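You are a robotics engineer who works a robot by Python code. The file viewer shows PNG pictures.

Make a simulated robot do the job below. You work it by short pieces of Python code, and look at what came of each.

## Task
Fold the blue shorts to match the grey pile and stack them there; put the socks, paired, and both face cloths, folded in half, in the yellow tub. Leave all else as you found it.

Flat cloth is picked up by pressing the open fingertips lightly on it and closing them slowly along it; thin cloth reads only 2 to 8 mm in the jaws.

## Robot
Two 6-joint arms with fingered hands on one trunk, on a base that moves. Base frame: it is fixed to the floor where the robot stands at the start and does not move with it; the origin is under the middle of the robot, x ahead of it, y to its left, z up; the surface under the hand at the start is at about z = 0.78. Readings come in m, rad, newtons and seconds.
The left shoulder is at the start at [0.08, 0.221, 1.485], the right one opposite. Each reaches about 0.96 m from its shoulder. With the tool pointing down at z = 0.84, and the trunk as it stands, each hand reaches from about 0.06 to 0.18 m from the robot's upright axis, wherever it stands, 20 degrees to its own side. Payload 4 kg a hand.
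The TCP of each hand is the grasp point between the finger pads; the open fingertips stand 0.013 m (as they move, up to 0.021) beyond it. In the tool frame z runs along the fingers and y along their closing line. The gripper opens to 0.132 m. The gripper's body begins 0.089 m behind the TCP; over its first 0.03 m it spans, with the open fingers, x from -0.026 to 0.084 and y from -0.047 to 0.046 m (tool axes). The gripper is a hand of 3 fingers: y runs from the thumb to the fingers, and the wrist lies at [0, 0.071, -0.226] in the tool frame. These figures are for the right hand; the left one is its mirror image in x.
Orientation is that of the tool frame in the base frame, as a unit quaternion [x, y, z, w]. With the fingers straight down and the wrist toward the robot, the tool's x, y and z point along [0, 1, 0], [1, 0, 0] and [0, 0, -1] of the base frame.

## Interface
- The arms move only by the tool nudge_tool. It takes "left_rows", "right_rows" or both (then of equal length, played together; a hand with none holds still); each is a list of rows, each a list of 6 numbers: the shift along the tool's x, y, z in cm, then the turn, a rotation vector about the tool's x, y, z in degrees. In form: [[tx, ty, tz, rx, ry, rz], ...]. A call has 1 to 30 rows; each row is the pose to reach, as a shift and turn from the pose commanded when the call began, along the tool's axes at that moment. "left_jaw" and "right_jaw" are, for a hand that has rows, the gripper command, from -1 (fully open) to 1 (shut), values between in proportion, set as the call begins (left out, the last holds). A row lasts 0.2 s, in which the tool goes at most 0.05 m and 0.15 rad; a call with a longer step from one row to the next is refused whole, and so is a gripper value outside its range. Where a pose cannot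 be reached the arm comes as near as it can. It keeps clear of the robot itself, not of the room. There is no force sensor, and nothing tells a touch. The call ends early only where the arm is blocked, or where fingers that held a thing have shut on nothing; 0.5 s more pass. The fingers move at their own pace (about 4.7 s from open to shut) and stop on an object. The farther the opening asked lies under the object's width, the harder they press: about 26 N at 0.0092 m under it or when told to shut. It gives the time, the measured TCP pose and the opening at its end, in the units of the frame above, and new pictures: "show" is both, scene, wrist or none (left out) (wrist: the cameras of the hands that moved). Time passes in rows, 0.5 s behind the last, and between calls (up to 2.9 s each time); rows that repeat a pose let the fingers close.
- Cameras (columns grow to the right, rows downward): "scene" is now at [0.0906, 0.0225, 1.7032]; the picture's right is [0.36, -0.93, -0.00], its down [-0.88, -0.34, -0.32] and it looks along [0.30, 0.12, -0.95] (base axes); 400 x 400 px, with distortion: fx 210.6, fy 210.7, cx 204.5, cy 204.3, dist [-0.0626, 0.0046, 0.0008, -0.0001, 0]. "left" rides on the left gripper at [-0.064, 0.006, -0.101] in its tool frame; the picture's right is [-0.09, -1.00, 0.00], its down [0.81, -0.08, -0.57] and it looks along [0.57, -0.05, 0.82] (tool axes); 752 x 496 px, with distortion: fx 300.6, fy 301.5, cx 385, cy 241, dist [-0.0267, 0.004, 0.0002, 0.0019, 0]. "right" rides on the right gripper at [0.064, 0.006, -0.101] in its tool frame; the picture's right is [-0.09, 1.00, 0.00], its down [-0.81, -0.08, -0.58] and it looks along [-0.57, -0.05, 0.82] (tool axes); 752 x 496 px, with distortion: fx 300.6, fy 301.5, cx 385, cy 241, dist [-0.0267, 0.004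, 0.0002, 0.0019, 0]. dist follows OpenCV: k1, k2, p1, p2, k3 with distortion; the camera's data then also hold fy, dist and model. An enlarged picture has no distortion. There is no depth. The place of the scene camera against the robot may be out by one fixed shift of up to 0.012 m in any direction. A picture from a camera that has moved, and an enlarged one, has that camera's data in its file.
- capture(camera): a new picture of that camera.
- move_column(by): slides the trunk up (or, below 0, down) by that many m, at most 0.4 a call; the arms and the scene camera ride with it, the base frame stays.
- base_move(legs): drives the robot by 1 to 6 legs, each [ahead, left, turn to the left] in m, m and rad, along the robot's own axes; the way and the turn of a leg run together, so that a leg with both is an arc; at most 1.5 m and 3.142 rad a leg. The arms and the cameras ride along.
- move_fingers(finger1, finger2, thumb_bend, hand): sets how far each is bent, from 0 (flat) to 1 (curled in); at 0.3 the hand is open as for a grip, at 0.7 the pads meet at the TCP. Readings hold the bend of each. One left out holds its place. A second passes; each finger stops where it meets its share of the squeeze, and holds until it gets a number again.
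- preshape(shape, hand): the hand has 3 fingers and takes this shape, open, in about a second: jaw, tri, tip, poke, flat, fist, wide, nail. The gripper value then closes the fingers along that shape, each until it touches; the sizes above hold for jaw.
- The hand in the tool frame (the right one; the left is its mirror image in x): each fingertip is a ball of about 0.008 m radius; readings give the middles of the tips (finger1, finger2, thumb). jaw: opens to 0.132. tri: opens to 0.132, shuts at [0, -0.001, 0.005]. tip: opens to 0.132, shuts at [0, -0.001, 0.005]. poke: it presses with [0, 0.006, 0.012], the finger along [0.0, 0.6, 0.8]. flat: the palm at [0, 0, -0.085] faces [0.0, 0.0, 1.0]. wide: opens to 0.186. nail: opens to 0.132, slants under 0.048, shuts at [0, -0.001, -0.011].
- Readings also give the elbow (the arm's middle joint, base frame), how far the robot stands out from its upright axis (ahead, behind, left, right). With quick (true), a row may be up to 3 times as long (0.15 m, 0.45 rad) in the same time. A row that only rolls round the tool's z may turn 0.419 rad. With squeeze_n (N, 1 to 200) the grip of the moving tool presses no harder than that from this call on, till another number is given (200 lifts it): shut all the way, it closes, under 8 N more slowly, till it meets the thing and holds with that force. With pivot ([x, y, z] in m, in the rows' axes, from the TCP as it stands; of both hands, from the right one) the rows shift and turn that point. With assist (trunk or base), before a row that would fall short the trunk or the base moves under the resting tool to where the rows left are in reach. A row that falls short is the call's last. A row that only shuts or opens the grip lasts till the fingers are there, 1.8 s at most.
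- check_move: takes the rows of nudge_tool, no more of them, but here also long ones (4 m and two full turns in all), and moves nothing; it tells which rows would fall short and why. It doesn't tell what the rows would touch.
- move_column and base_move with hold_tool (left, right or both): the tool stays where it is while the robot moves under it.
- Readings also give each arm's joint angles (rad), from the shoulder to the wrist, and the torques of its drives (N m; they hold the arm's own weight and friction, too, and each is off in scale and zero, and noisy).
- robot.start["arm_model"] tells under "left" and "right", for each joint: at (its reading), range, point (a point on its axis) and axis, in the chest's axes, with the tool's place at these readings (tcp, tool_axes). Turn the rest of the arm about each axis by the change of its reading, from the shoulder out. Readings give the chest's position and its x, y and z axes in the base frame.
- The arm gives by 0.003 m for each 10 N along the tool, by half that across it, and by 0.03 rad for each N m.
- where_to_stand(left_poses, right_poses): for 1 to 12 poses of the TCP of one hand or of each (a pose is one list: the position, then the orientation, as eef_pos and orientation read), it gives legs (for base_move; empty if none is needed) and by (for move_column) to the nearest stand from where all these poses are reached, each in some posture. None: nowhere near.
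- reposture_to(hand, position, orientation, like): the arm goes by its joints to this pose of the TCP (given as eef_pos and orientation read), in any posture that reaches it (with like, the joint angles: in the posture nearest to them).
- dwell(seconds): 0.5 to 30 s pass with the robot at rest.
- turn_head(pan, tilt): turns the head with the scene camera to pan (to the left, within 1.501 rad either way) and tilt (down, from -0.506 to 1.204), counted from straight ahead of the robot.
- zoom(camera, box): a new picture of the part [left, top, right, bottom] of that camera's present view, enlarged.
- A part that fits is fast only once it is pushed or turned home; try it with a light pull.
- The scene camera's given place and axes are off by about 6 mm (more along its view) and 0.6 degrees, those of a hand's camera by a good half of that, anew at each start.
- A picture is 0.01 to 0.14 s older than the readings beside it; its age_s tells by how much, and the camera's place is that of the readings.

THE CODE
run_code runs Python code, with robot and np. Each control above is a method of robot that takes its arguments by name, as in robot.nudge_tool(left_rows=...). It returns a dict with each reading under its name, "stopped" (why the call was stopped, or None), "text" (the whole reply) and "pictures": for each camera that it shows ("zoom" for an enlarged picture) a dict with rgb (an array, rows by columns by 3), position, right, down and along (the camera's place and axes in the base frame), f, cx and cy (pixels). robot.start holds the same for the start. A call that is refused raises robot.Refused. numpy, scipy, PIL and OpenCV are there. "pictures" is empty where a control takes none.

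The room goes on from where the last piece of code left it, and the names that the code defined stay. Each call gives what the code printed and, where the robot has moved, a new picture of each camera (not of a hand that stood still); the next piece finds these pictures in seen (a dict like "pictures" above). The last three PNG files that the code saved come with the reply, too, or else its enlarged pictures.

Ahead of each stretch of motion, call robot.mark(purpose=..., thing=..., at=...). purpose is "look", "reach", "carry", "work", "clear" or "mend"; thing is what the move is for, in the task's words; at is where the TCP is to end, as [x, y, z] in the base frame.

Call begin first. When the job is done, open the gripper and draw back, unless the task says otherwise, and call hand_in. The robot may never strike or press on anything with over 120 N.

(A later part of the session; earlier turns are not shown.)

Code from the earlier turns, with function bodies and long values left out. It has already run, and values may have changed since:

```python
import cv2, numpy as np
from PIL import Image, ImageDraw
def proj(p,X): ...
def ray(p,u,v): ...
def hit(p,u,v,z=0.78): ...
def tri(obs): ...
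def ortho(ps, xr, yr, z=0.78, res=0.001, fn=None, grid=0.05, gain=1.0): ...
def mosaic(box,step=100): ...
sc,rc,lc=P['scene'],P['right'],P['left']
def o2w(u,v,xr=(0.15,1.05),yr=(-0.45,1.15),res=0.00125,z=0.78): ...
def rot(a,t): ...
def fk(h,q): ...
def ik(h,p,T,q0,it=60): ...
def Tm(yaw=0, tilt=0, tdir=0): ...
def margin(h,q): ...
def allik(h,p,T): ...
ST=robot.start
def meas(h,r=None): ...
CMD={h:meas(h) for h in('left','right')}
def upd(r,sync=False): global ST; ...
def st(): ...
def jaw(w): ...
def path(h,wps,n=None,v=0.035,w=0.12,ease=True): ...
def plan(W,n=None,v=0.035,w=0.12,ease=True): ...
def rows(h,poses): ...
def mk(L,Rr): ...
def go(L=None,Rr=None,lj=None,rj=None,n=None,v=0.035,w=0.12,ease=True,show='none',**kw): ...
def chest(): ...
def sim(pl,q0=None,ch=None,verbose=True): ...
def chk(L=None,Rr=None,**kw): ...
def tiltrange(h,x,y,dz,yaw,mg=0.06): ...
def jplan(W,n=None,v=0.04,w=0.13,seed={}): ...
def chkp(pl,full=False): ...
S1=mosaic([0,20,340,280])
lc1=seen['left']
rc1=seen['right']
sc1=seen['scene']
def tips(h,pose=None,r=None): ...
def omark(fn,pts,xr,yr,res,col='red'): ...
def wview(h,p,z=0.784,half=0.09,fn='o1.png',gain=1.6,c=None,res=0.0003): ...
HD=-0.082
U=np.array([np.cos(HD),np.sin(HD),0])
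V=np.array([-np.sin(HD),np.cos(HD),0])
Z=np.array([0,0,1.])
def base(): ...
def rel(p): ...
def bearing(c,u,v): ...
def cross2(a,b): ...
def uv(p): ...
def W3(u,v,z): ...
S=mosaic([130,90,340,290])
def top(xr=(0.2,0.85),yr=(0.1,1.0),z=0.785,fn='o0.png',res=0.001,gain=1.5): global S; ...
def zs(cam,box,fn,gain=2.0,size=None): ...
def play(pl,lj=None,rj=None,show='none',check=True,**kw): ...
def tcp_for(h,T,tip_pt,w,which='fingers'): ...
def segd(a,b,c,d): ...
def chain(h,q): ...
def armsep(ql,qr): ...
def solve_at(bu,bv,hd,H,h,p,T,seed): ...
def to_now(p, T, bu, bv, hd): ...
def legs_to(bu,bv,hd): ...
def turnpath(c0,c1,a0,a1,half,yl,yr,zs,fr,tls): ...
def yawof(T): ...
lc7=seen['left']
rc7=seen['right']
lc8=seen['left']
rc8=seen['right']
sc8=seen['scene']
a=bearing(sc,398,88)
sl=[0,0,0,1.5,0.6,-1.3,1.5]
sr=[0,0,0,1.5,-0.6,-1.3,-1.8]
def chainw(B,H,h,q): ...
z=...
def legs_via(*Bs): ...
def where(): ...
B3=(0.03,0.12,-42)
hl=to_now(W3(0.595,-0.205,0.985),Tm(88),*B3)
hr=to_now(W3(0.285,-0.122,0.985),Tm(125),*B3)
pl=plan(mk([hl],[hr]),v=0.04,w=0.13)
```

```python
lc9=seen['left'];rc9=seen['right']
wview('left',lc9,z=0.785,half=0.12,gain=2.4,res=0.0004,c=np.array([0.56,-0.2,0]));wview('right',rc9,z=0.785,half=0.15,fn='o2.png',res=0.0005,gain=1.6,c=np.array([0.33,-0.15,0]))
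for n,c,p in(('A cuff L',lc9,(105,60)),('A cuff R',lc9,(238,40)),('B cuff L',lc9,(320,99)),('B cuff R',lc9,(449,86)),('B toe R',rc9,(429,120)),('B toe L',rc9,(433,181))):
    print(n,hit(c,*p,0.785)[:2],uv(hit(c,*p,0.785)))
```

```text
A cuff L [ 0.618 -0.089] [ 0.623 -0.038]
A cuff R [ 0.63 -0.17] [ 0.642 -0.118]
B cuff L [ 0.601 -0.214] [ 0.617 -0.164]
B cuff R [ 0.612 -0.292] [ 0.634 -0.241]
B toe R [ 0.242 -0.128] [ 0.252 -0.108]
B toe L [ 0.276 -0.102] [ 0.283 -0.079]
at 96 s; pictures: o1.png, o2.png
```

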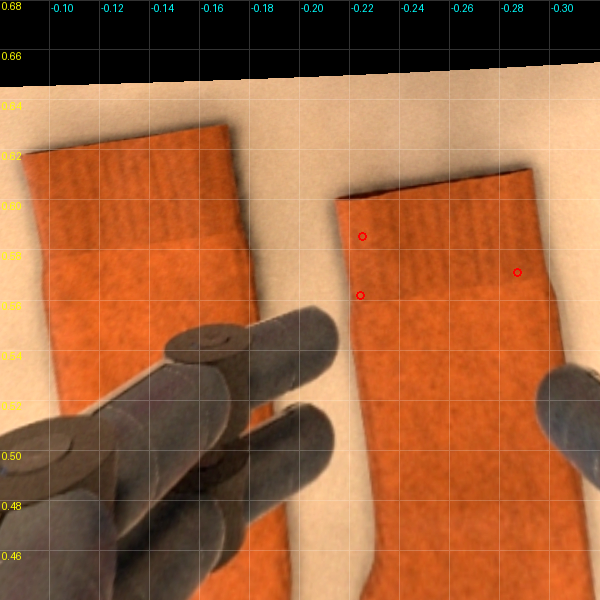

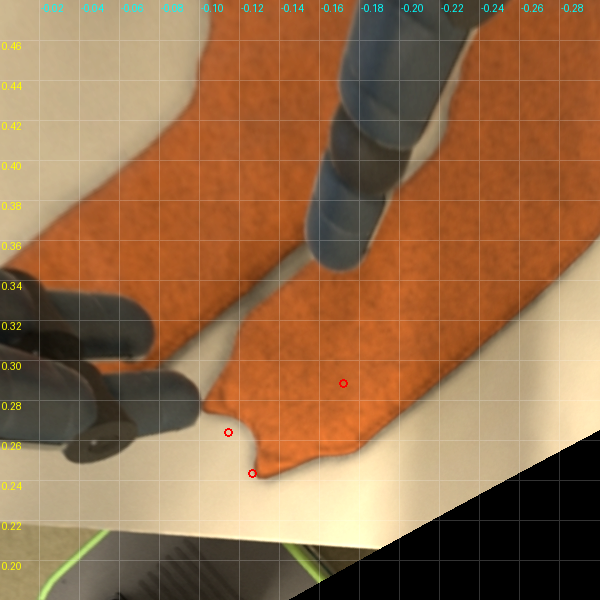

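```python
TL=Tm(95);TR=Tm(131)
gL=np.array([0.579,-0.256,0.7948]);gR=np.array([0.2925,-0.1585,0.7948])
robot.mark(purpose='reach',thing='socks',at=list(gL))
go([(gL+0.015*Z,TL),(gL,TL)],[(gR+0.015*Z,TR),(gR,TR)],lj=jaw(0.04),rj=jaw(0.038),v=0.016);st()
def closing(h,g,T,shift=0.0,n=8,k=7):
    # shift>0: the TCP moves toward the thumb while the jaws close, so that the thumb stays put
    return [(g-T[:,1]*shift*min(1,(i+1)/k),T) for i in range(n)]
play({'left':closing('left',gL,TL,0.0,10),'right':closing('right',gR,TR,0.018,10)},lj=1,rj=1);st()
```

```text
left pos [ 0.579 -0.256  0.796] err mm [ 0.2 -0.3  1.4] rot [ 0.  -0.2  0. ] gap 0.0391 q [-0.07  0.43  0.    0.84  0.56 -0.74  2.23] tq [-0.4, 12.15, 0.18, 3.67, 0.07, 0.41, -0.29]
right pos [ 0.292 -0.158  0.795] err mm [-0.4  0.5  0.5] rot [-0.1 -0.1 -0.1] gap 0.0378 q [-0.78 -0.15  0.    1.57 -0.6  -0.99 -2.1 ] tq [0.45, 4.25, -0.73, 5.57, 0.04, 0.43, 0.01]
t 97.6 base [0.0349, 0.1192, -0.821] chest [0.0382, 0.1176, 1.485]
left pos [ 0.579 -0.256  0.796] err mm [ 0.3 -0.2  1.5] rot [-0.1 -0.3  0. ] gap 0.0 q [-0.07  0.43  0.    0.84  0.56 -0.74  2.23] tq [-0.55, 10.96, 0.65, 3.56, 0.02, 0.2, -0.26]
right pos [ 0.304 -0.172  0.795] err mm [-0.1  0.5  0.1] rot [-0.  -0.3 -0.1] gap 0.0 q [-0.74 -0.11  0.    1.54 -0.58 -0.96 -2.14] tq [0.79, 4.55, -0.8, 5.66, -0.1, 0.3, -0.1]
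t 100.2 base [0.0349, 0.1192, -0.821] chest [0.0381, 0.1178, 1.4848]
at 100 s; pictures: scene, right, left
```

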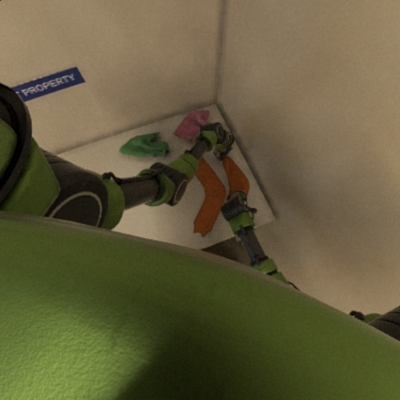

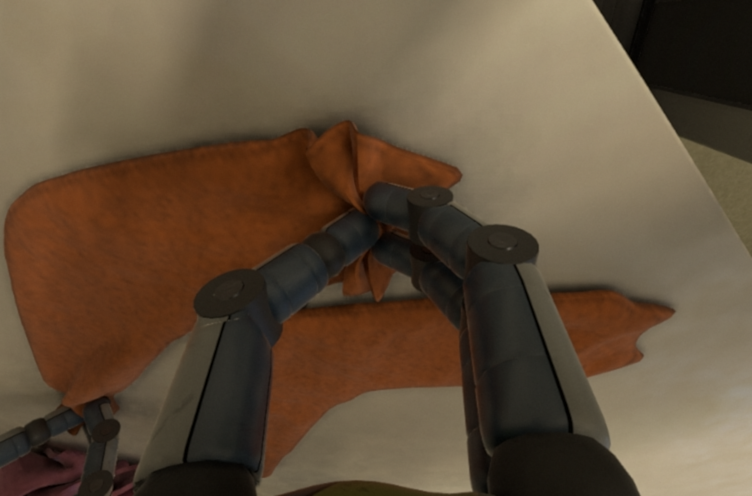

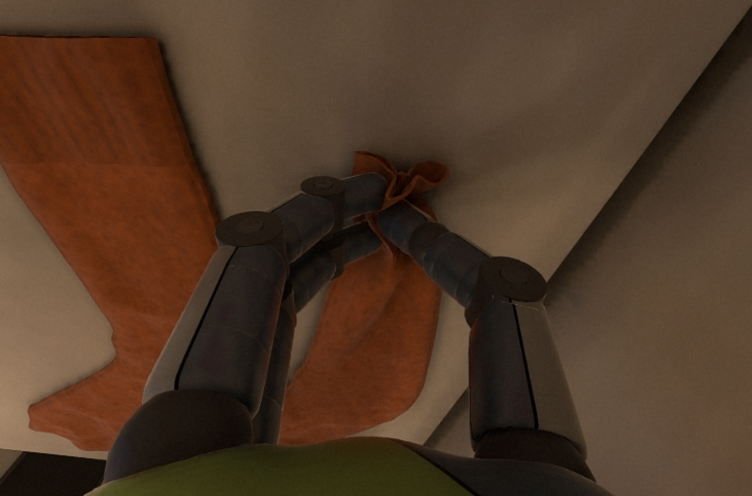

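```python
pL=CMD['left'][0].copy();pR=CMD['right'][0].copy()
dL=np.array([0.018,0.124,0]);dR=np.array([0.019,0.131,0])
prof=[(0.08,0.04),(0.45,0.066),(0.78,0.04),(1.0,0.010)]
wl=[(pL+dL*f+z*Z,TL) for f,z in prof];wr=[(pR+dR*f+z*Z,TR) for f,z in prof]
robot.mark(purpose='carry',thing='socks',at=list(wl[-1][0]))
play(plan(mk(wl,wr),v=0.016));st()
_=top(xr=(0.15,0.75),yr=(-0.42,0.15),z=0.785,res=0.0008)
```

```text
left pos [ 0.597 -0.131  0.804] err mm [-0.1  0.7 -0.7] rot [ 0.  -0.2 -0.1] gap 0.0 q [ 0.14  0.16  0.    1.25  0.59 -0.98  2.1 ] tq [0.32, 8.77, 0.02, 4.38, 0.1, 0.2, -0.11]
right pos [ 0.324 -0.041  0.804] err mm [ 0.3  0.3 -0.7] rot [-0.1 -0.1 -0.1] gap 0.0 q [-1.12 -0.03  0.    1.48 -0.68 -1.21 -1.82] tq [0.92, 6.22, -0.84, 6.9, -0.21, 0.31, -0.15]
t 104.1 base [0.0349, 0.1192, -0.821] chest [0.039, 0.118, 1.4848]
at 104 s; pictures: scene, right, left, o0.png
```

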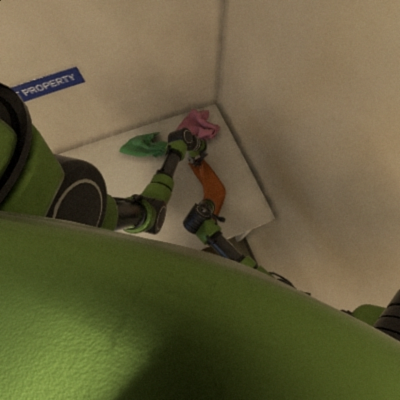

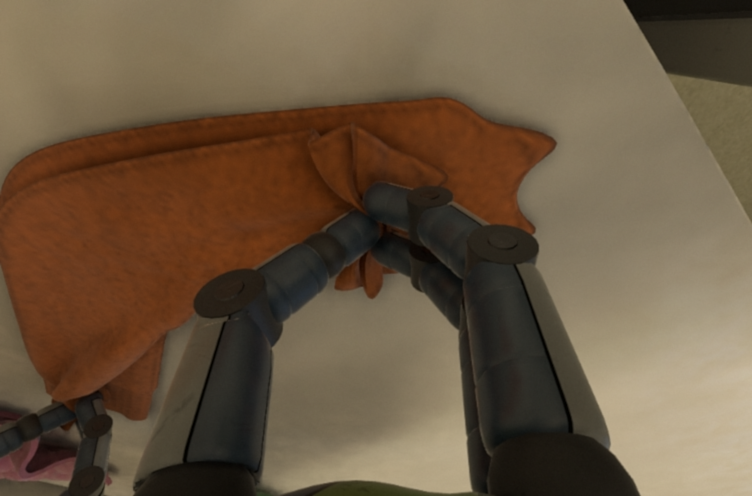

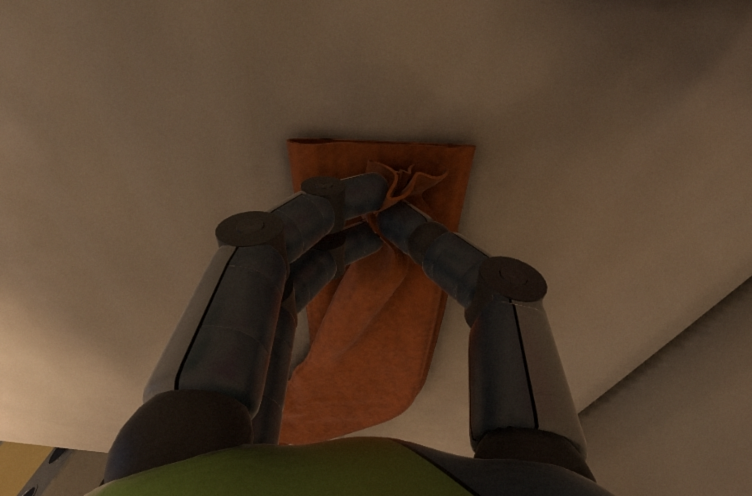

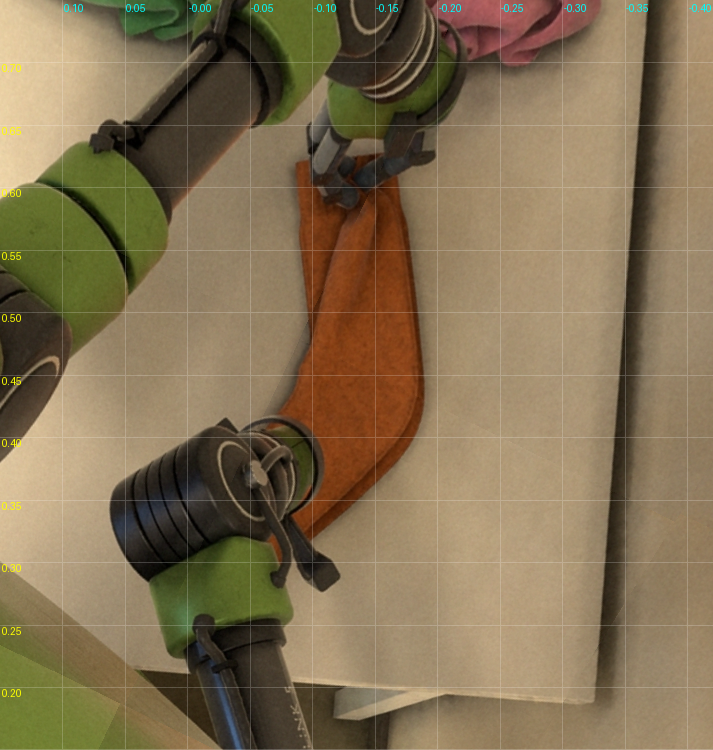

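```python
qL=CMD['left'][0]+[0.006,0,0];qR=CMD['right'][0]+[-0.004,-0.008,0];qL[2]=0.7975;qR[2]=0.797
go([(qL,TL)],[(qR,TR)],n=2)
robot.mark(purpose='clear',thing='socks',at=list(qL+0.06*Z))
pl={'left':closing('left',qL,TL,0,8),'right':closing('right',qR,TR,-0.018,8)}
for h,T in(('left',TL),('right',TR)):
    a=pl[h][-1][0];pl[h]+=[(a+z*Z,T) for z in(0.008,0.025,0.045,0.06)]
play(pl,lj=jaw(0.042),rj=jaw(0.042));st()
_=top(xr=(0.15,0.75),yr=(-0.42,0.15),z=0.785,res=0.0008)
```

```text
left pos [ 0.602 -0.131  0.857] err mm [-0.6  0.6 -0.5] rot [ 0.  -0.2 -0.1] gap 0.042 q [ 0.15  0.15  0.    1.43  0.55 -1.12  2.2 ] tq [-0.4, 9.87, 0.43, 4.6, 0.17, 0.37, -0.05]
right pos [ 0.307 -0.035  0.856] err mm [ 0.   0.9 -1. ] rot [-0.2 -0.2 -0.1] gap 0.0414 q [-1.14 -0.09  0.    1.69 -0.66 -1.35 -1.9 ] tq [0.96, 6.26, -0.5, 7.19, -0.25, 0.46, -0.03]
t 109.0 base [0.0349, 0.1192, -0.821] chest [0.039, 0.1181, 1.4848]
at 109 s; pictures: scene, right, left, o0.png
```

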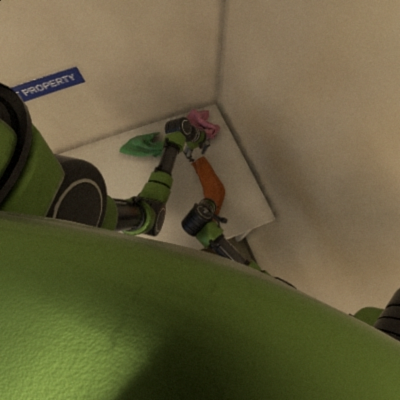

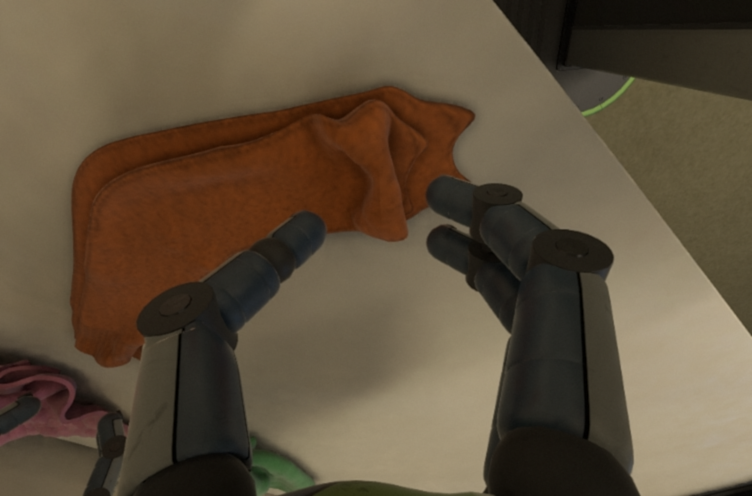

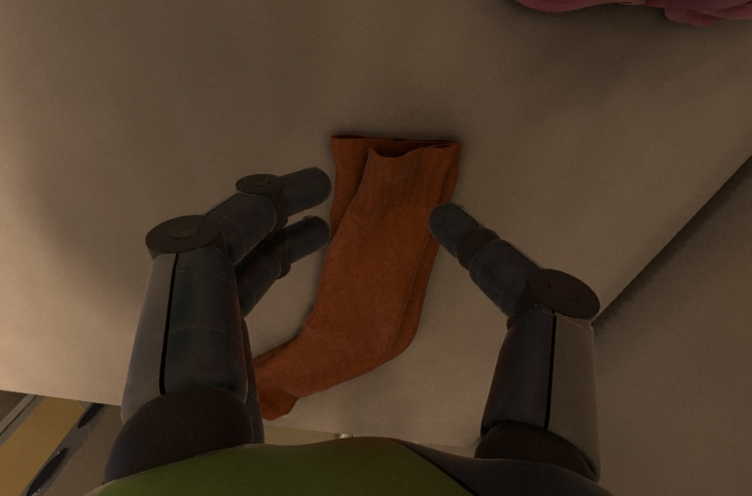

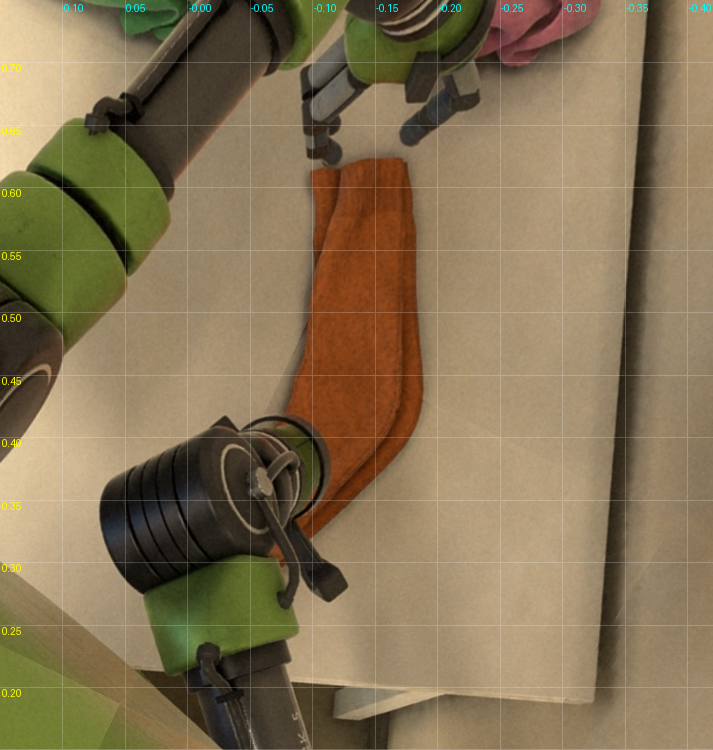

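```python
zg=zs('scene',[113,120,178,185],'z1.png',2.0,900);zpk=zs('scene',[165,92,230,157],'z2.png',2.0,900)
ortho(S1,(0.65,0.95),(-0.1,0.25),z=0.80,res=0.0004,fn='o1.png',gain=1.6)
```

```text
at 109 s; pictures: z1.png, z2.png, o1.png
```

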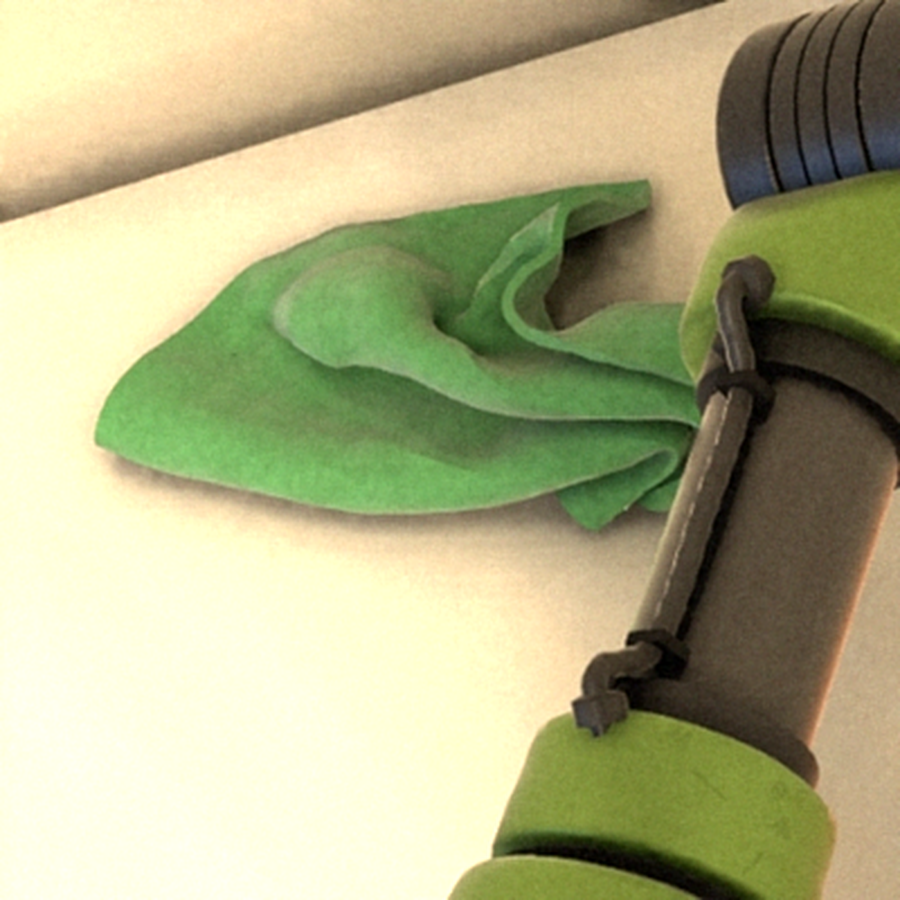

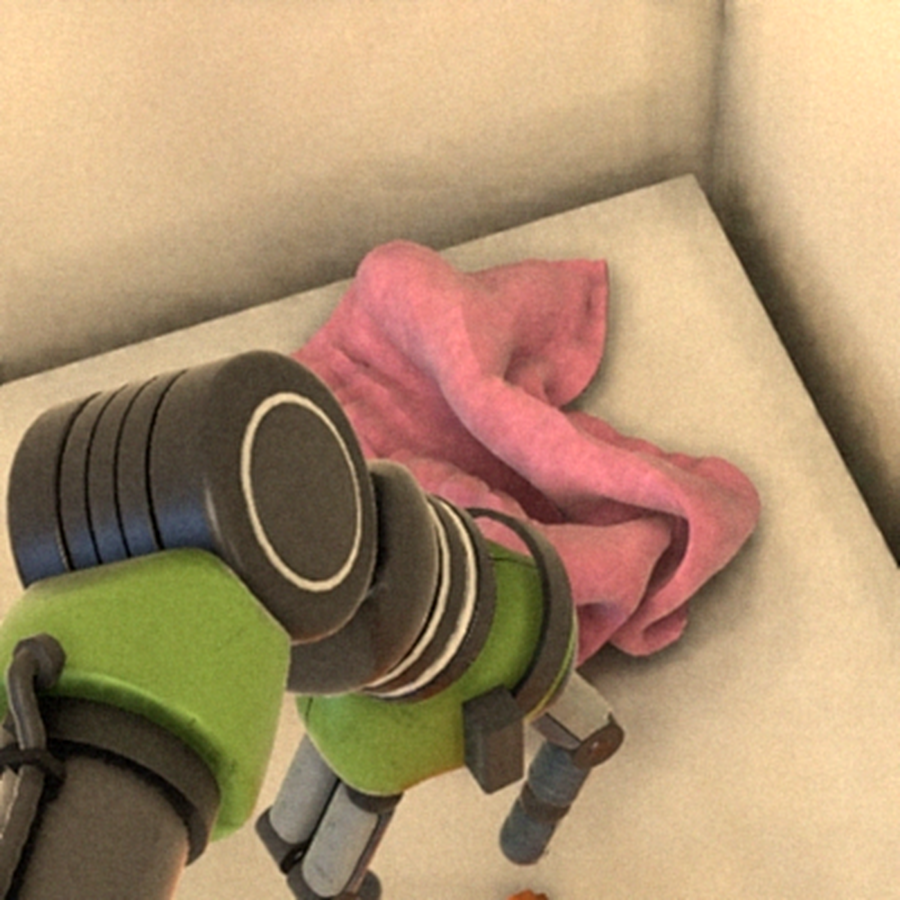

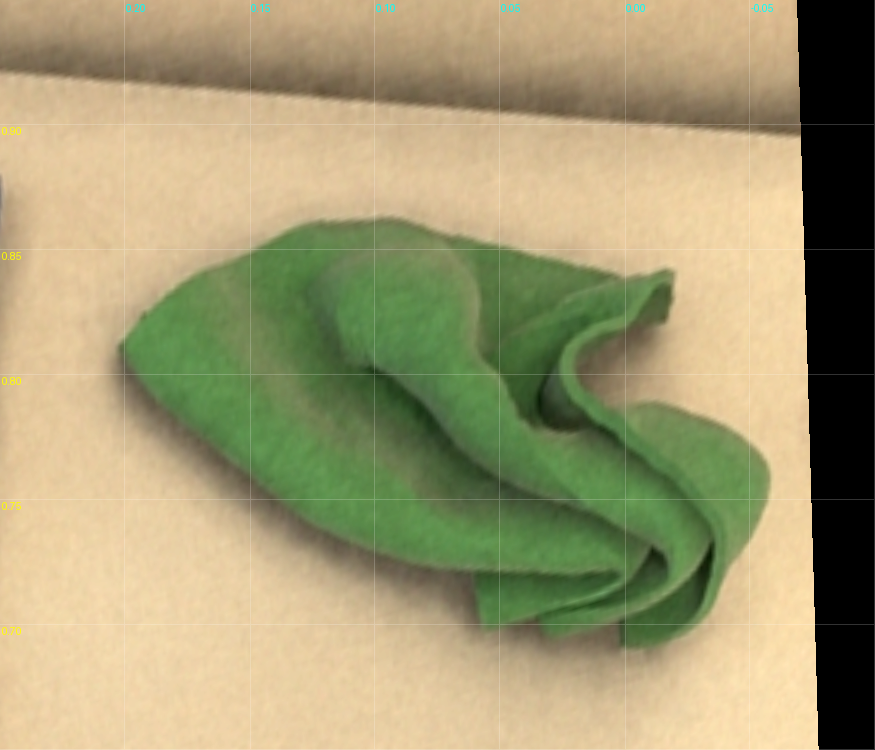

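```python
Bn=(*uv(base()[0]),np.degrees(ST['robot x, y, heading'][2]-HD))
g=np.array([0.42,-0.132,0.796])
for H in(1.485,1.585):
    q,e=solve_at(*Bn,H,'left',g,Tm(-22),[0,0,0,1.5,0.4,-1.7,0.6]);print('L',H,round(e,4),round(margin('left',q),2),q.round(2))
for z in(0.796,0.95,1.06):
    q,e=solve_at(*Bn,1.485,'right',[0.42,-0.132,z],Tm(158),sr);print('R',z,round(e,4),round(margin('right',q),2),q.round(2))
for B in[(0.11,0.78,8),(0.13,0.76,12),(0.10,0.80,0)]:
  for H in(1.485,1.42):
    s=''
    for v_,z in((1.08,1.07),(1.06,1.0),(0.98,0.91),(0.885,0.815)):
        q,e=solve_at(*B,H,'right',W3(0.68,v_,z),Tm(85,8,-5),[-0.6,.4,0,1,-0.6,-1.3,-1.3]);s+=' | %.3f m%.2f q4 %.2f'%(e,margin('right',q),q[3])
    print(B,H,s)
# left table leg, seen from two stands
Image.fromarray(np.clip(sc1['rgb'][160:240,95:175]*2.2,0,255).astype(np.uint8)).resize((800,800),Image.LANCZOS).save('z1.png')
Image.fromarray(np.clip(sc8['rgb'][190:270,140:220]*2.2,0,255).astype(np.uint8)).resize((800,800),Image.LANCZOS).save('z2.png')
```

```text
L 1.485 0.0 0.07 [-0.18  0.21  0.    1.16  0.41 -1.94  0.66]
L 1.585 0.0001 0.39 [-0.18  0.46  0.    0.42  0.38 -1.49  0.47]
R 0.796 0.0 0.37 [-0.78  0.17  0.    1.21 -0.32 -0.74 -2.63]
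R 0.95 0.0002 0.22 [-0.78  0.14  0.    1.7  -0.23 -1.19 -2.79]
R 1.06 0.0 0.15 [-0.78  0.23  0.    1.92 -0.22 -1.48 -2.86]
(0.11, 0.78, 8) 1.485  | 0.031 m0.00 q4 0.03 | 0.034 m0.06 q4 0.52 | 0.018 m0.25 q4 0.43 | 0.012 m0.41 q4 0.51
(0.11, 0.78, 8) 1.42  | 0.024 m0.00 q4 0.03 | 0.018 m0.00 q4 0.03 | 0.000 m0.11 q4 0.59 | 0.000 m0.23 q4 0.75
(0.13, 0.76, 12) 1.485  | 0.019 m0.00 q4 0.03 | 0.024 m0.03 q4 0.54 | 0.004 m0.10 q4 0.13 | 0.000 m0.32 q4 0.35
(0.13, 0.76, 12) 1.42  | 0.005 m0.00 q4 0.29 | 0.004 m0.06 q4 0.29 | 0.000 m0.02 q4 0.74 | 0.000 m0.16 q4 0.88
(0.1, 0.8, 0) 1.485  | 0.050 m0.00 q4 0.03 | 0.052 m0.09 q4 0.49 | 0.037 m0.27 q4 0.43 | 0.034 m0.40 q4 0.43
(0.1, 0.8, 0) 1.42  | 0.033 m0.06 q4 0.09 | 0.037 m0.00 q4 0.03 | 0.008 m0.00 q4 0.03 | 0.000 m0.38 q4 0.44
at 109 s; pictures: z1.png, z2.png
```

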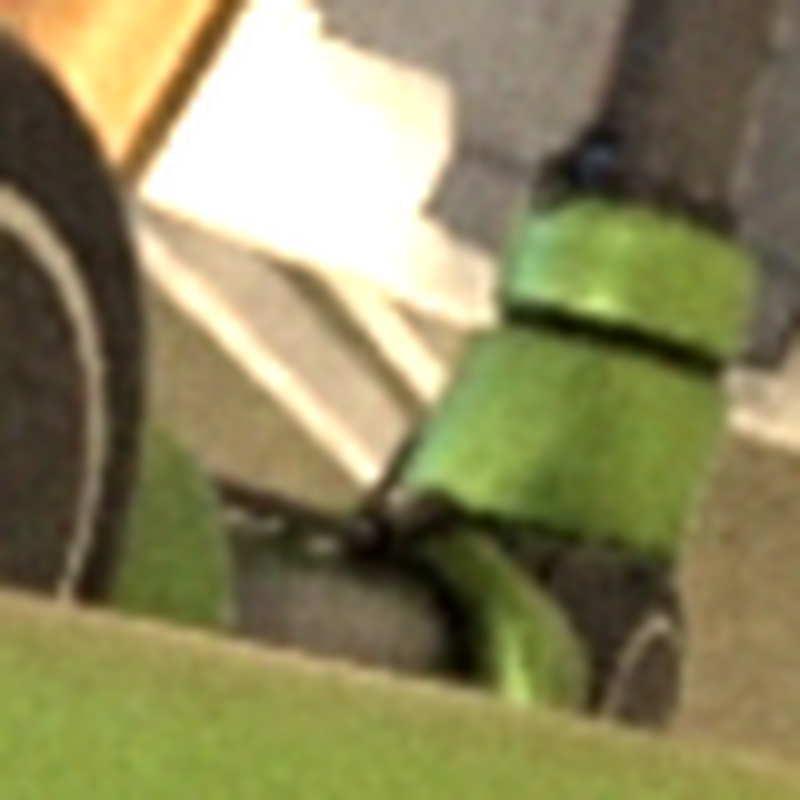

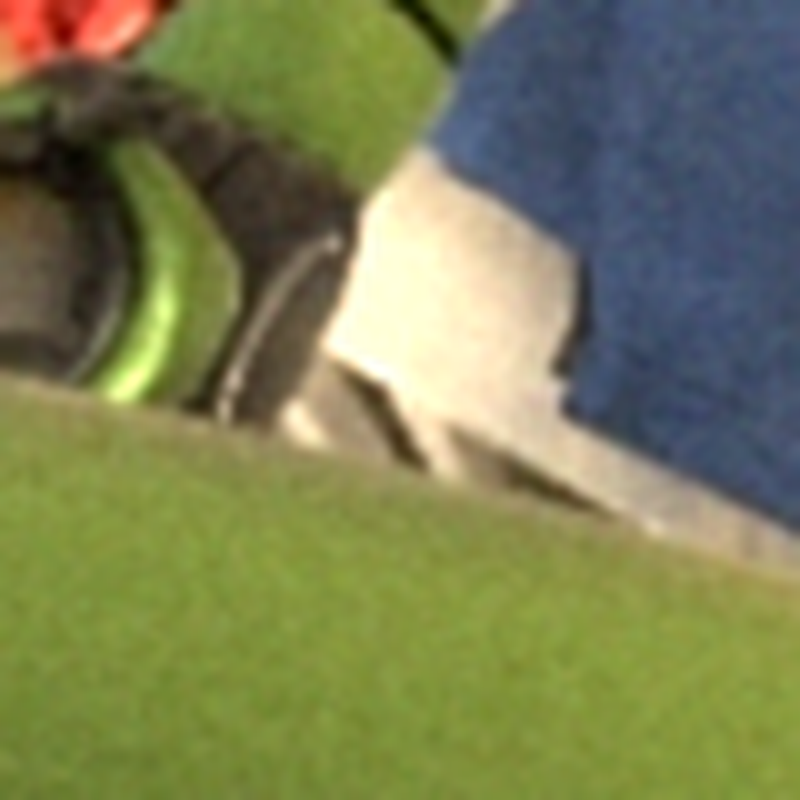

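```python
TL=Tm(-21);gL=np.array([0.42,-0.131,0.7955])
pl=jplan({'left':[(np.array([0.52,-0.13,0.865]),Tm(40,6,-55)),(gL+0.022*Z,TL)],'right':[(np.array([0.18,-0.19,0.92]),Tm(110))]},w=0.14);chkp(pl)
print(min(armsep(*[sim({h:pl[h][:i]},verbose=False)[h] for h in('left','right')]) for i in range(1,len(pl['left']),2)))
robot.mark(purpose='reach',thing='socks',at=list(gL))
play(pl,lj=jaw(0.054));st()
wview('left',robot.capture(camera='left')['pictures']['left'],z=0.788,half=0.12,gain=2.4,res=0.0004)
_=top(xr=(0.6,0.98),yr=(-0.42,0.28),z=0.80,res=0.0006,gain=1.8)
```

```text
left n 17 min margin 0.00 max err 0.0001 elbow z 1.12 max dq 0.11 q end [-0.18  0.17  0.    1.27  0.44 -2.    0.71]
right n 17 min margin 0.42 max err 0.0001 elbow z 1.11 max dq 0.03 q end [-0.67 -0.4   0.    2.14 -0.61 -1.39 -2.07]
left zmin 0.818 zmax 0.865
right zmin 0.858 zmax 0.920

0.15486606112212847
left pos [ 0.419 -0.131  0.818] err mm [-1.2 -0.4  0.2] rot [0.3 0.  0.1] gap 0.0538 q [-0.18  0.16  0.    1.29  0.44 -2.01  0.72] tq [0.31, 8.57, -0.08, 3.84, 0.11, -0.16, -0.17]
right pos [ 0.18  -0.19   0.919] err mm [-0.3  0.2 -1.1] rot [-0.  0.  0.] gap 0.0414 q [-0.68 -0.41  0.    2.15 -0.61 -1.4  -2.06] tq [0.59, 0.89, -1.46, 6.49, -0.09, 0.56, 0.02]
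t 113.4 base [0.0349, 0.1192, -0.821] chest [0.0377, 0.1175, 1.4848]
at 113 s; pictures: scene, right, left, o1.png, o0.png
```

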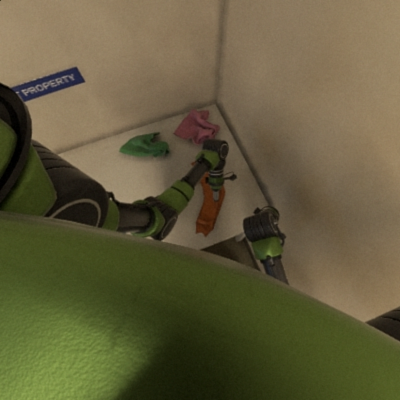

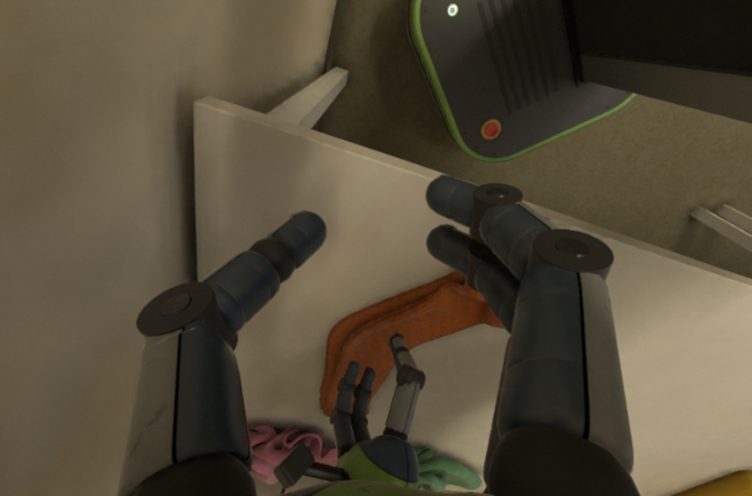

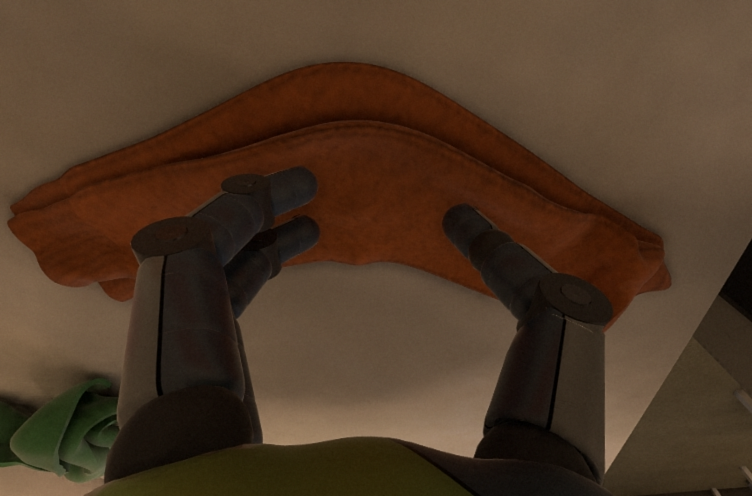

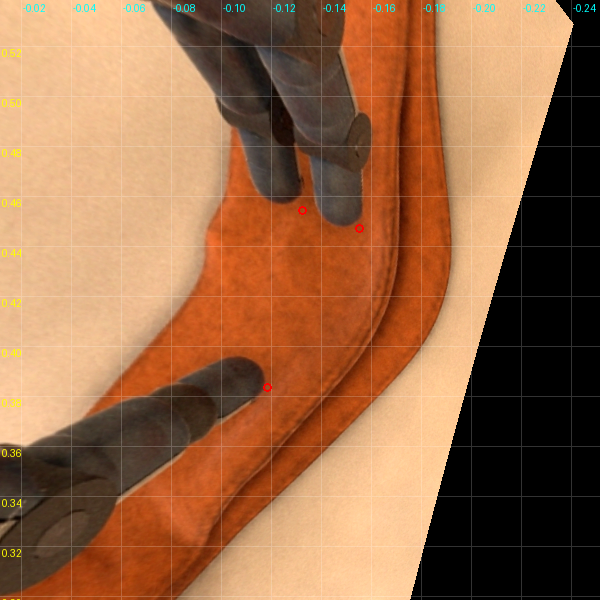

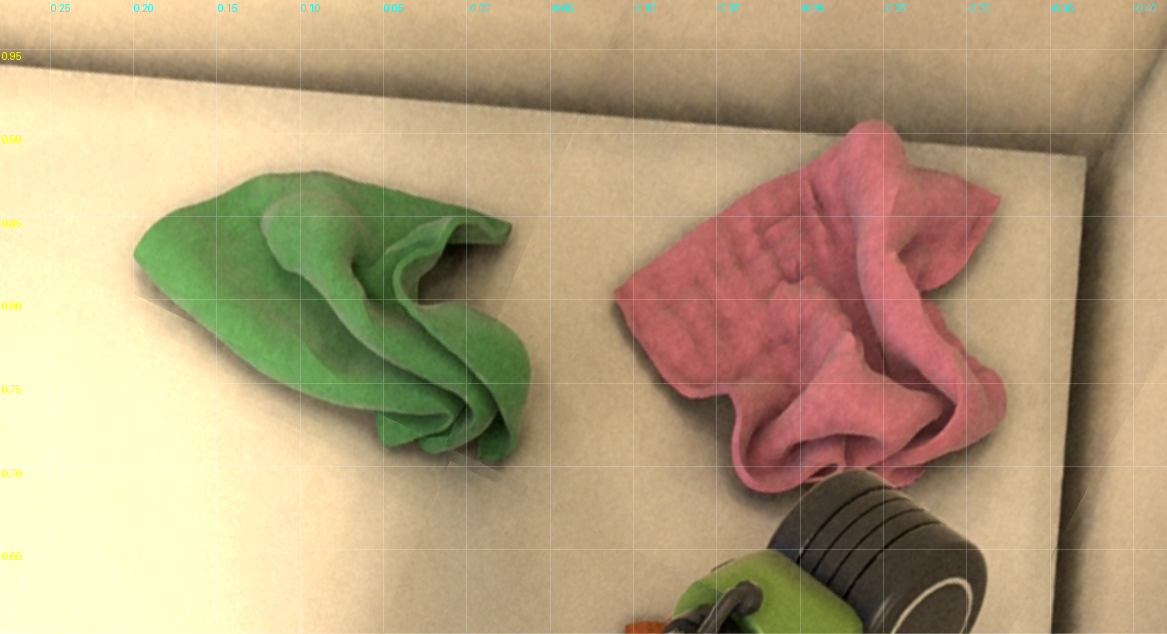

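```python
rc10=seen['right'];sc10=seen['scene'];S10=list(S);lc10=seen['left']
print('legs',uv(hit(rc10,340,72,0)),uv(hit(rc10,697,212,0)),uv(hit(rc10,722,210,0)),'base corner',rel(hit(rc10,478,160,0.2)))
gL=np.array([0.419,-0.128,0.7952])
go([(gL,TL)],n=3);st()
play({'left':[(gL,TL)]*2},lj=1);st();print(ST['left_fingertips'])
```

```text
legs [ 0.276 -0.29 ] [0.27  1.161] [0.229 1.249] base corner [0.206 0.228 0.2  ]
left pos [ 0.419 -0.129  0.797] err mm [-0.4 -0.5  2.3] rot [ 0.1 -0.1  0.1] gap 0.054 q [-0.18  0.17  0.    1.22  0.42 -1.95  0.68] tq [-0.52, 6.36, 0.84, 2.13, -0.06, 0.06, -0.16]
right pos [ 0.179 -0.19   0.919] err mm [-0.7  0.4 -1.2] rot [-0.  0.  0.] gap 0.0414 q [-0.68 -0.41  0.    2.15 -0.61 -1.4  -2.06] tq [1.83, 1.32, -1.13, 6.6, -0.08, 0.49, -0.14]
t 114.6 base [0.0349, 0.1192, -0.821] chest [0.0369, 0.118, 1.485]
left pos [ 0.419 -0.129  0.797] err mm [-0.2 -0.5  1.7] rot [0.  0.  0.1] gap 0.0053 q [-0.18  0.17  0.    1.22  0.42 -1.95  0.68] tq [-0.72, 6.67, 0.83, 2.55, 0.04, -0.23, -0.17]
right pos [ 0.18  -0.19   0.919] err mm [-0.3  0.2 -1. ] rot [-0.  0.  0.] gap 0.0414 q [-0.68 -0.41  0.    2.15 -0.61 -1.4  -2.06] tq [0.19, -0.3, -0.36, 7.18, -0.26, 0.34, -0.09]
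t 118.0 base [0.0349, 0.1192, -0.821] chest [0.0373, 0.1178, 1.4848]
[[-0.012, 0.0097, 0.0043], [0.0119, 0.0108, 0.0039], [-0.0001, -0.0079, 0.0027]]
at 118 s; pictures: scene, left
```

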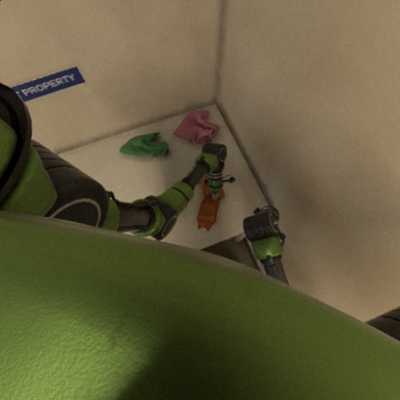

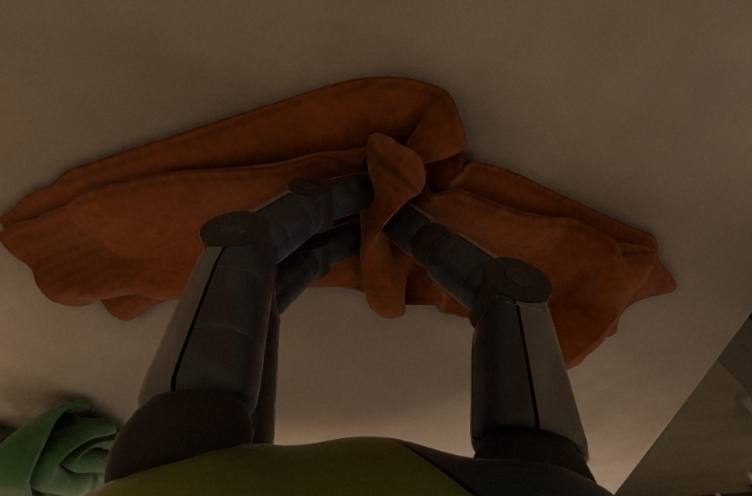

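```python
B4=(0.10,0.80,0)
eL=to_now(W3(0.68,1.085,1.075),Tm(70,18,-5),*B4);print(uv(eL[0]),yawof(eL[1]))
wl=[(gL+[0,0,0.05],Tm(-10,6,-55)),(gL+[0.02,0,0.13],Tm(8,16,-55)),(gL+[0.08,0.01,0.22],Tm(22,22,-52)),eL]
pl=plan(mk(wl,None),v=0.028);chkp(pl)
robot.mark(purpose='carry',thing='socks',at=list(W3(0.675,0.905,0.812)))
k=6
play({'left':pl['left'][:k]});st();rest={'left':pl['left'][k:]}
zs('right',[280,230,560,460],'z1.png',2.0,900)
```

```text
[ 0.646 -0.058] 28.36175343492104
left n 16 min margin 0.00 max err 0.0357 elbow z 1.11 max dq 0.15 q end [ 0.29  0.34  0.    1.8   0.8  -2.01  1.34]
left zmin 0.806 zmax 1.075
left hand would fall short: row 12, 13, 14, 15, 16 (row 12: joint 5 at its end (1 is at the shoulder); short by 0.01 m and 0.017 rad; the last pose is in reach with the trunk moved by 0.05 m; with assist the robot looks for a place from which the rows are in reach)
left pos [ 0.442 -0.128  0.934] err mm [-0.6  0.   0.2] rot [-0.1 -0.1  0.1] gap 0.0049 q [-0.07 -0.08  0.    1.91  0.64 -1.87  1.15] tq [0.52, 5.96, 0.14, 4.89, 0.32, 0.24, -0.24]
right pos [ 0.18  -0.19   0.919] err mm [-0.1  0.3 -1.1] rot [-0.  0.  0.] gap 0.0414 q [-0.68 -0.41  0.    2.15 -0.61 -1.4  -2.06] tq [0.78, 0.5, -0.52, 7.51, -0.23, 0.45, -0.13]
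t 119.8 base [0.0349, 0.1192, -0.821] chest [0.0376, 0.1181, 1.4848]
at 120 s; pictures: scene, left, z1.png
```

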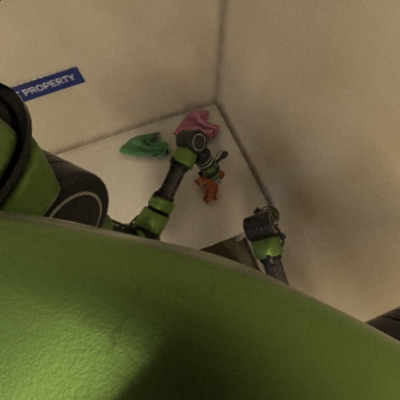

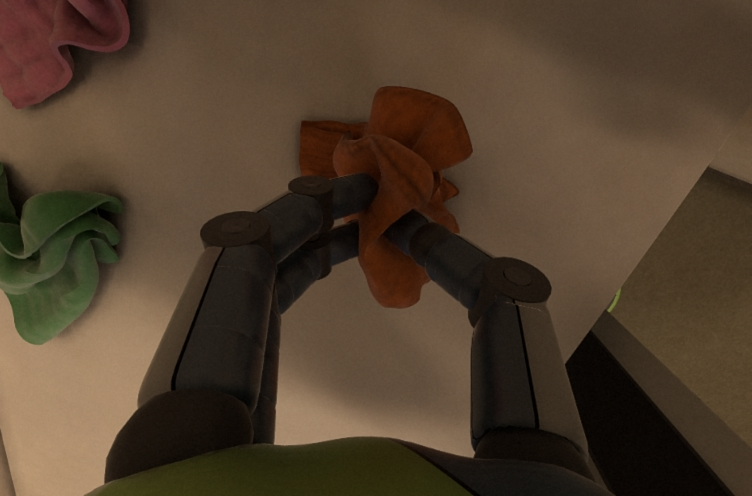

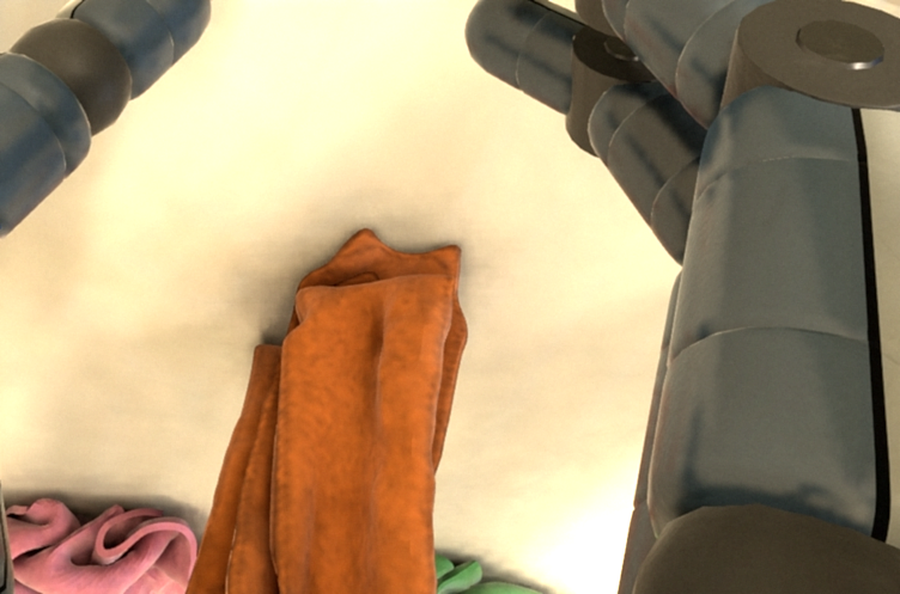

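```python
eL=to_now(W3(0.69,1.085,1.065),Tm(76,26,-5),*B4)
pl=plan(mk([(gL+[0.09,0.01,0.22],Tm(24,25,-50)),eL],None),v=0.03);chkp(pl)
play(pl)
r=upd(robot.base_move(legs=legs_via((0.03,0.42,-10),B4)),True);where();st()
_=top(xr=(0.55,1.0),yr=(0.65,1.25),z=0.79,res=0.0007)
```

```text
left n 10 min margin 0.08 max err 0.0002 elbow z 1.11 max dq 0.06 q end [ 0.31  0.25  0.    1.85  0.81 -1.92  1.3 ]
left zmin 0.945 zmax 1.065

base [0.103 0.794] -0.1 H 1.4848 L [0.692 1.079] 1.066 R [0.427 0.691] 0.919
left pos [0.778 1.019 1.066] err mm [0. 0. 0.] rot [0. 0. 0.] gap 0.0049 q [ 0.31  0.24  0.    1.88  0.81 -1.92  1.3 ] tq [0.36, 10.49, 0.52, 4.5, 0.45, 0.32, -0.29]
right pos [0.482 0.654 0.919] err mm [0. 0. 0.] rot [0. 0. 0.] gap 0.0414 q [-0.68 -0.41  0.    2.15 -0.61 -1.4  -2.06] tq [0.14, 0.53, -0.98, 7.28, -0.3, 0.43, -0.12]
t 127.7 base [0.1682, 0.7831, -0.084] chest [0.1701, 0.7846, 1.4848]
at 129 s; pictures: scene, right, left, o0.png
```

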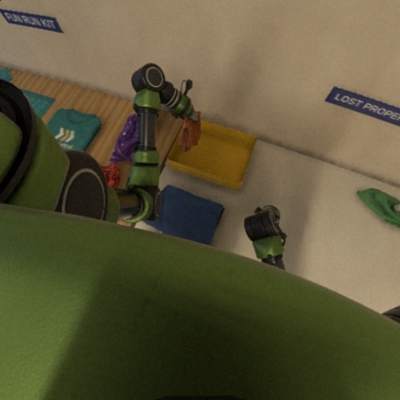

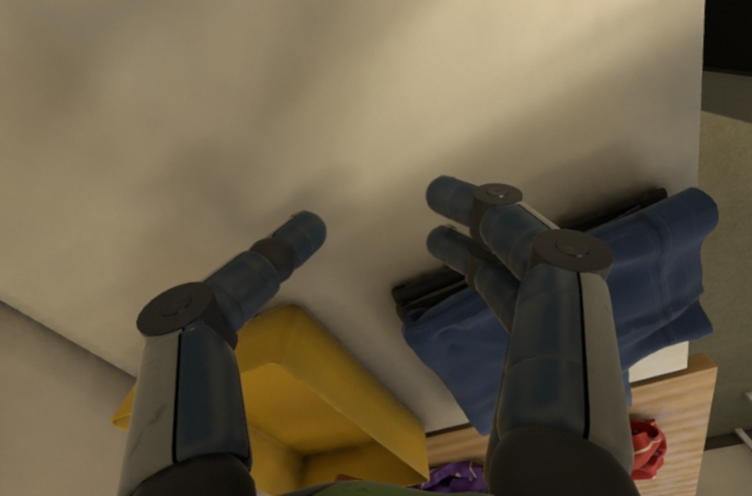

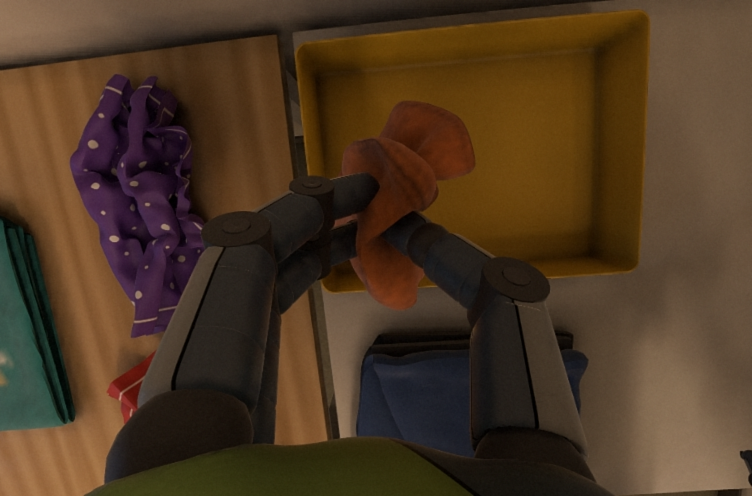

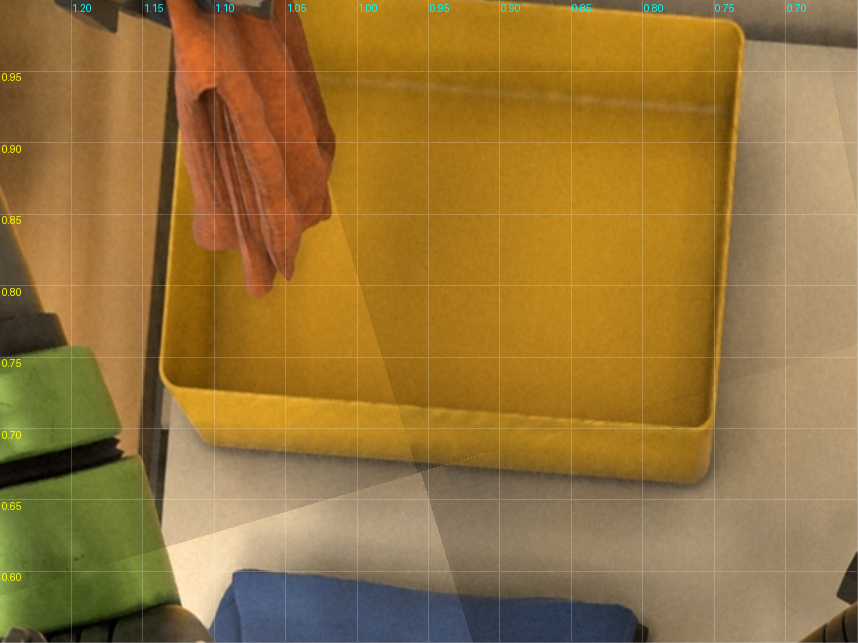

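```python
def Tm2(yaw,t1,d1,t2,d2):
    d=np.radians(d2);return rot([np.sin(d),-np.cos(d),0],np.radians(t2))@Tm(yaw,t1,d1)
wl=[(W3(0.685,1.085,0.995),Tm(75,18,-5)),(W3(0.682,1.055,0.952),Tm2(75,14,-5,4,85)),(W3(0.678,0.99,0.887),Tm2(75,10,-5,10,85)),(W3(0.676,0.915,0.818),Tm2(75,8,-5,16,85))]
pl=plan(mk(wl,None),v=0.022);chkp(pl)
play(pl);st()
_=top(xr=(0.55,1.0),yr=(0.65,1.25),z=0.79,res=0.0007)
```

```text
left n 16 min margin 0.09 max err 0.0001 elbow z 1.13 max dq 0.07 q end [-0.2   0.31  0.    1.11  0.41 -1.36  1.47]
left zmin 0.818 zmax 1.056

left pos [0.749 0.859 0.818] err mm [-0.1  2.2 -0.3] rot [0.2 0.2 0.2] gap 0.0049 q [-0.2   0.3   0.    1.14  0.4  -1.37  1.48] tq [-0.23, 11.39, 0.9, 4.11, 0.07, 0.16, -0.11]
right pos [0.483 0.655 0.919] err mm [0.9 1.9 0.1] rot [-0.1  0.1 -0. ] gap 0.0414 q [-0.68 -0.41  0.    2.15 -0.61 -1.4  -2.06] tq [1.02, -0.43, -1.26, 7.41, -0.14, 0.54, -0.07]
t 135.0 base [0.1683, 0.7835, -0.084] chest [0.1712, 0.787, 1.4848]
at 135 s; pictures: scene, left, o0.png
```

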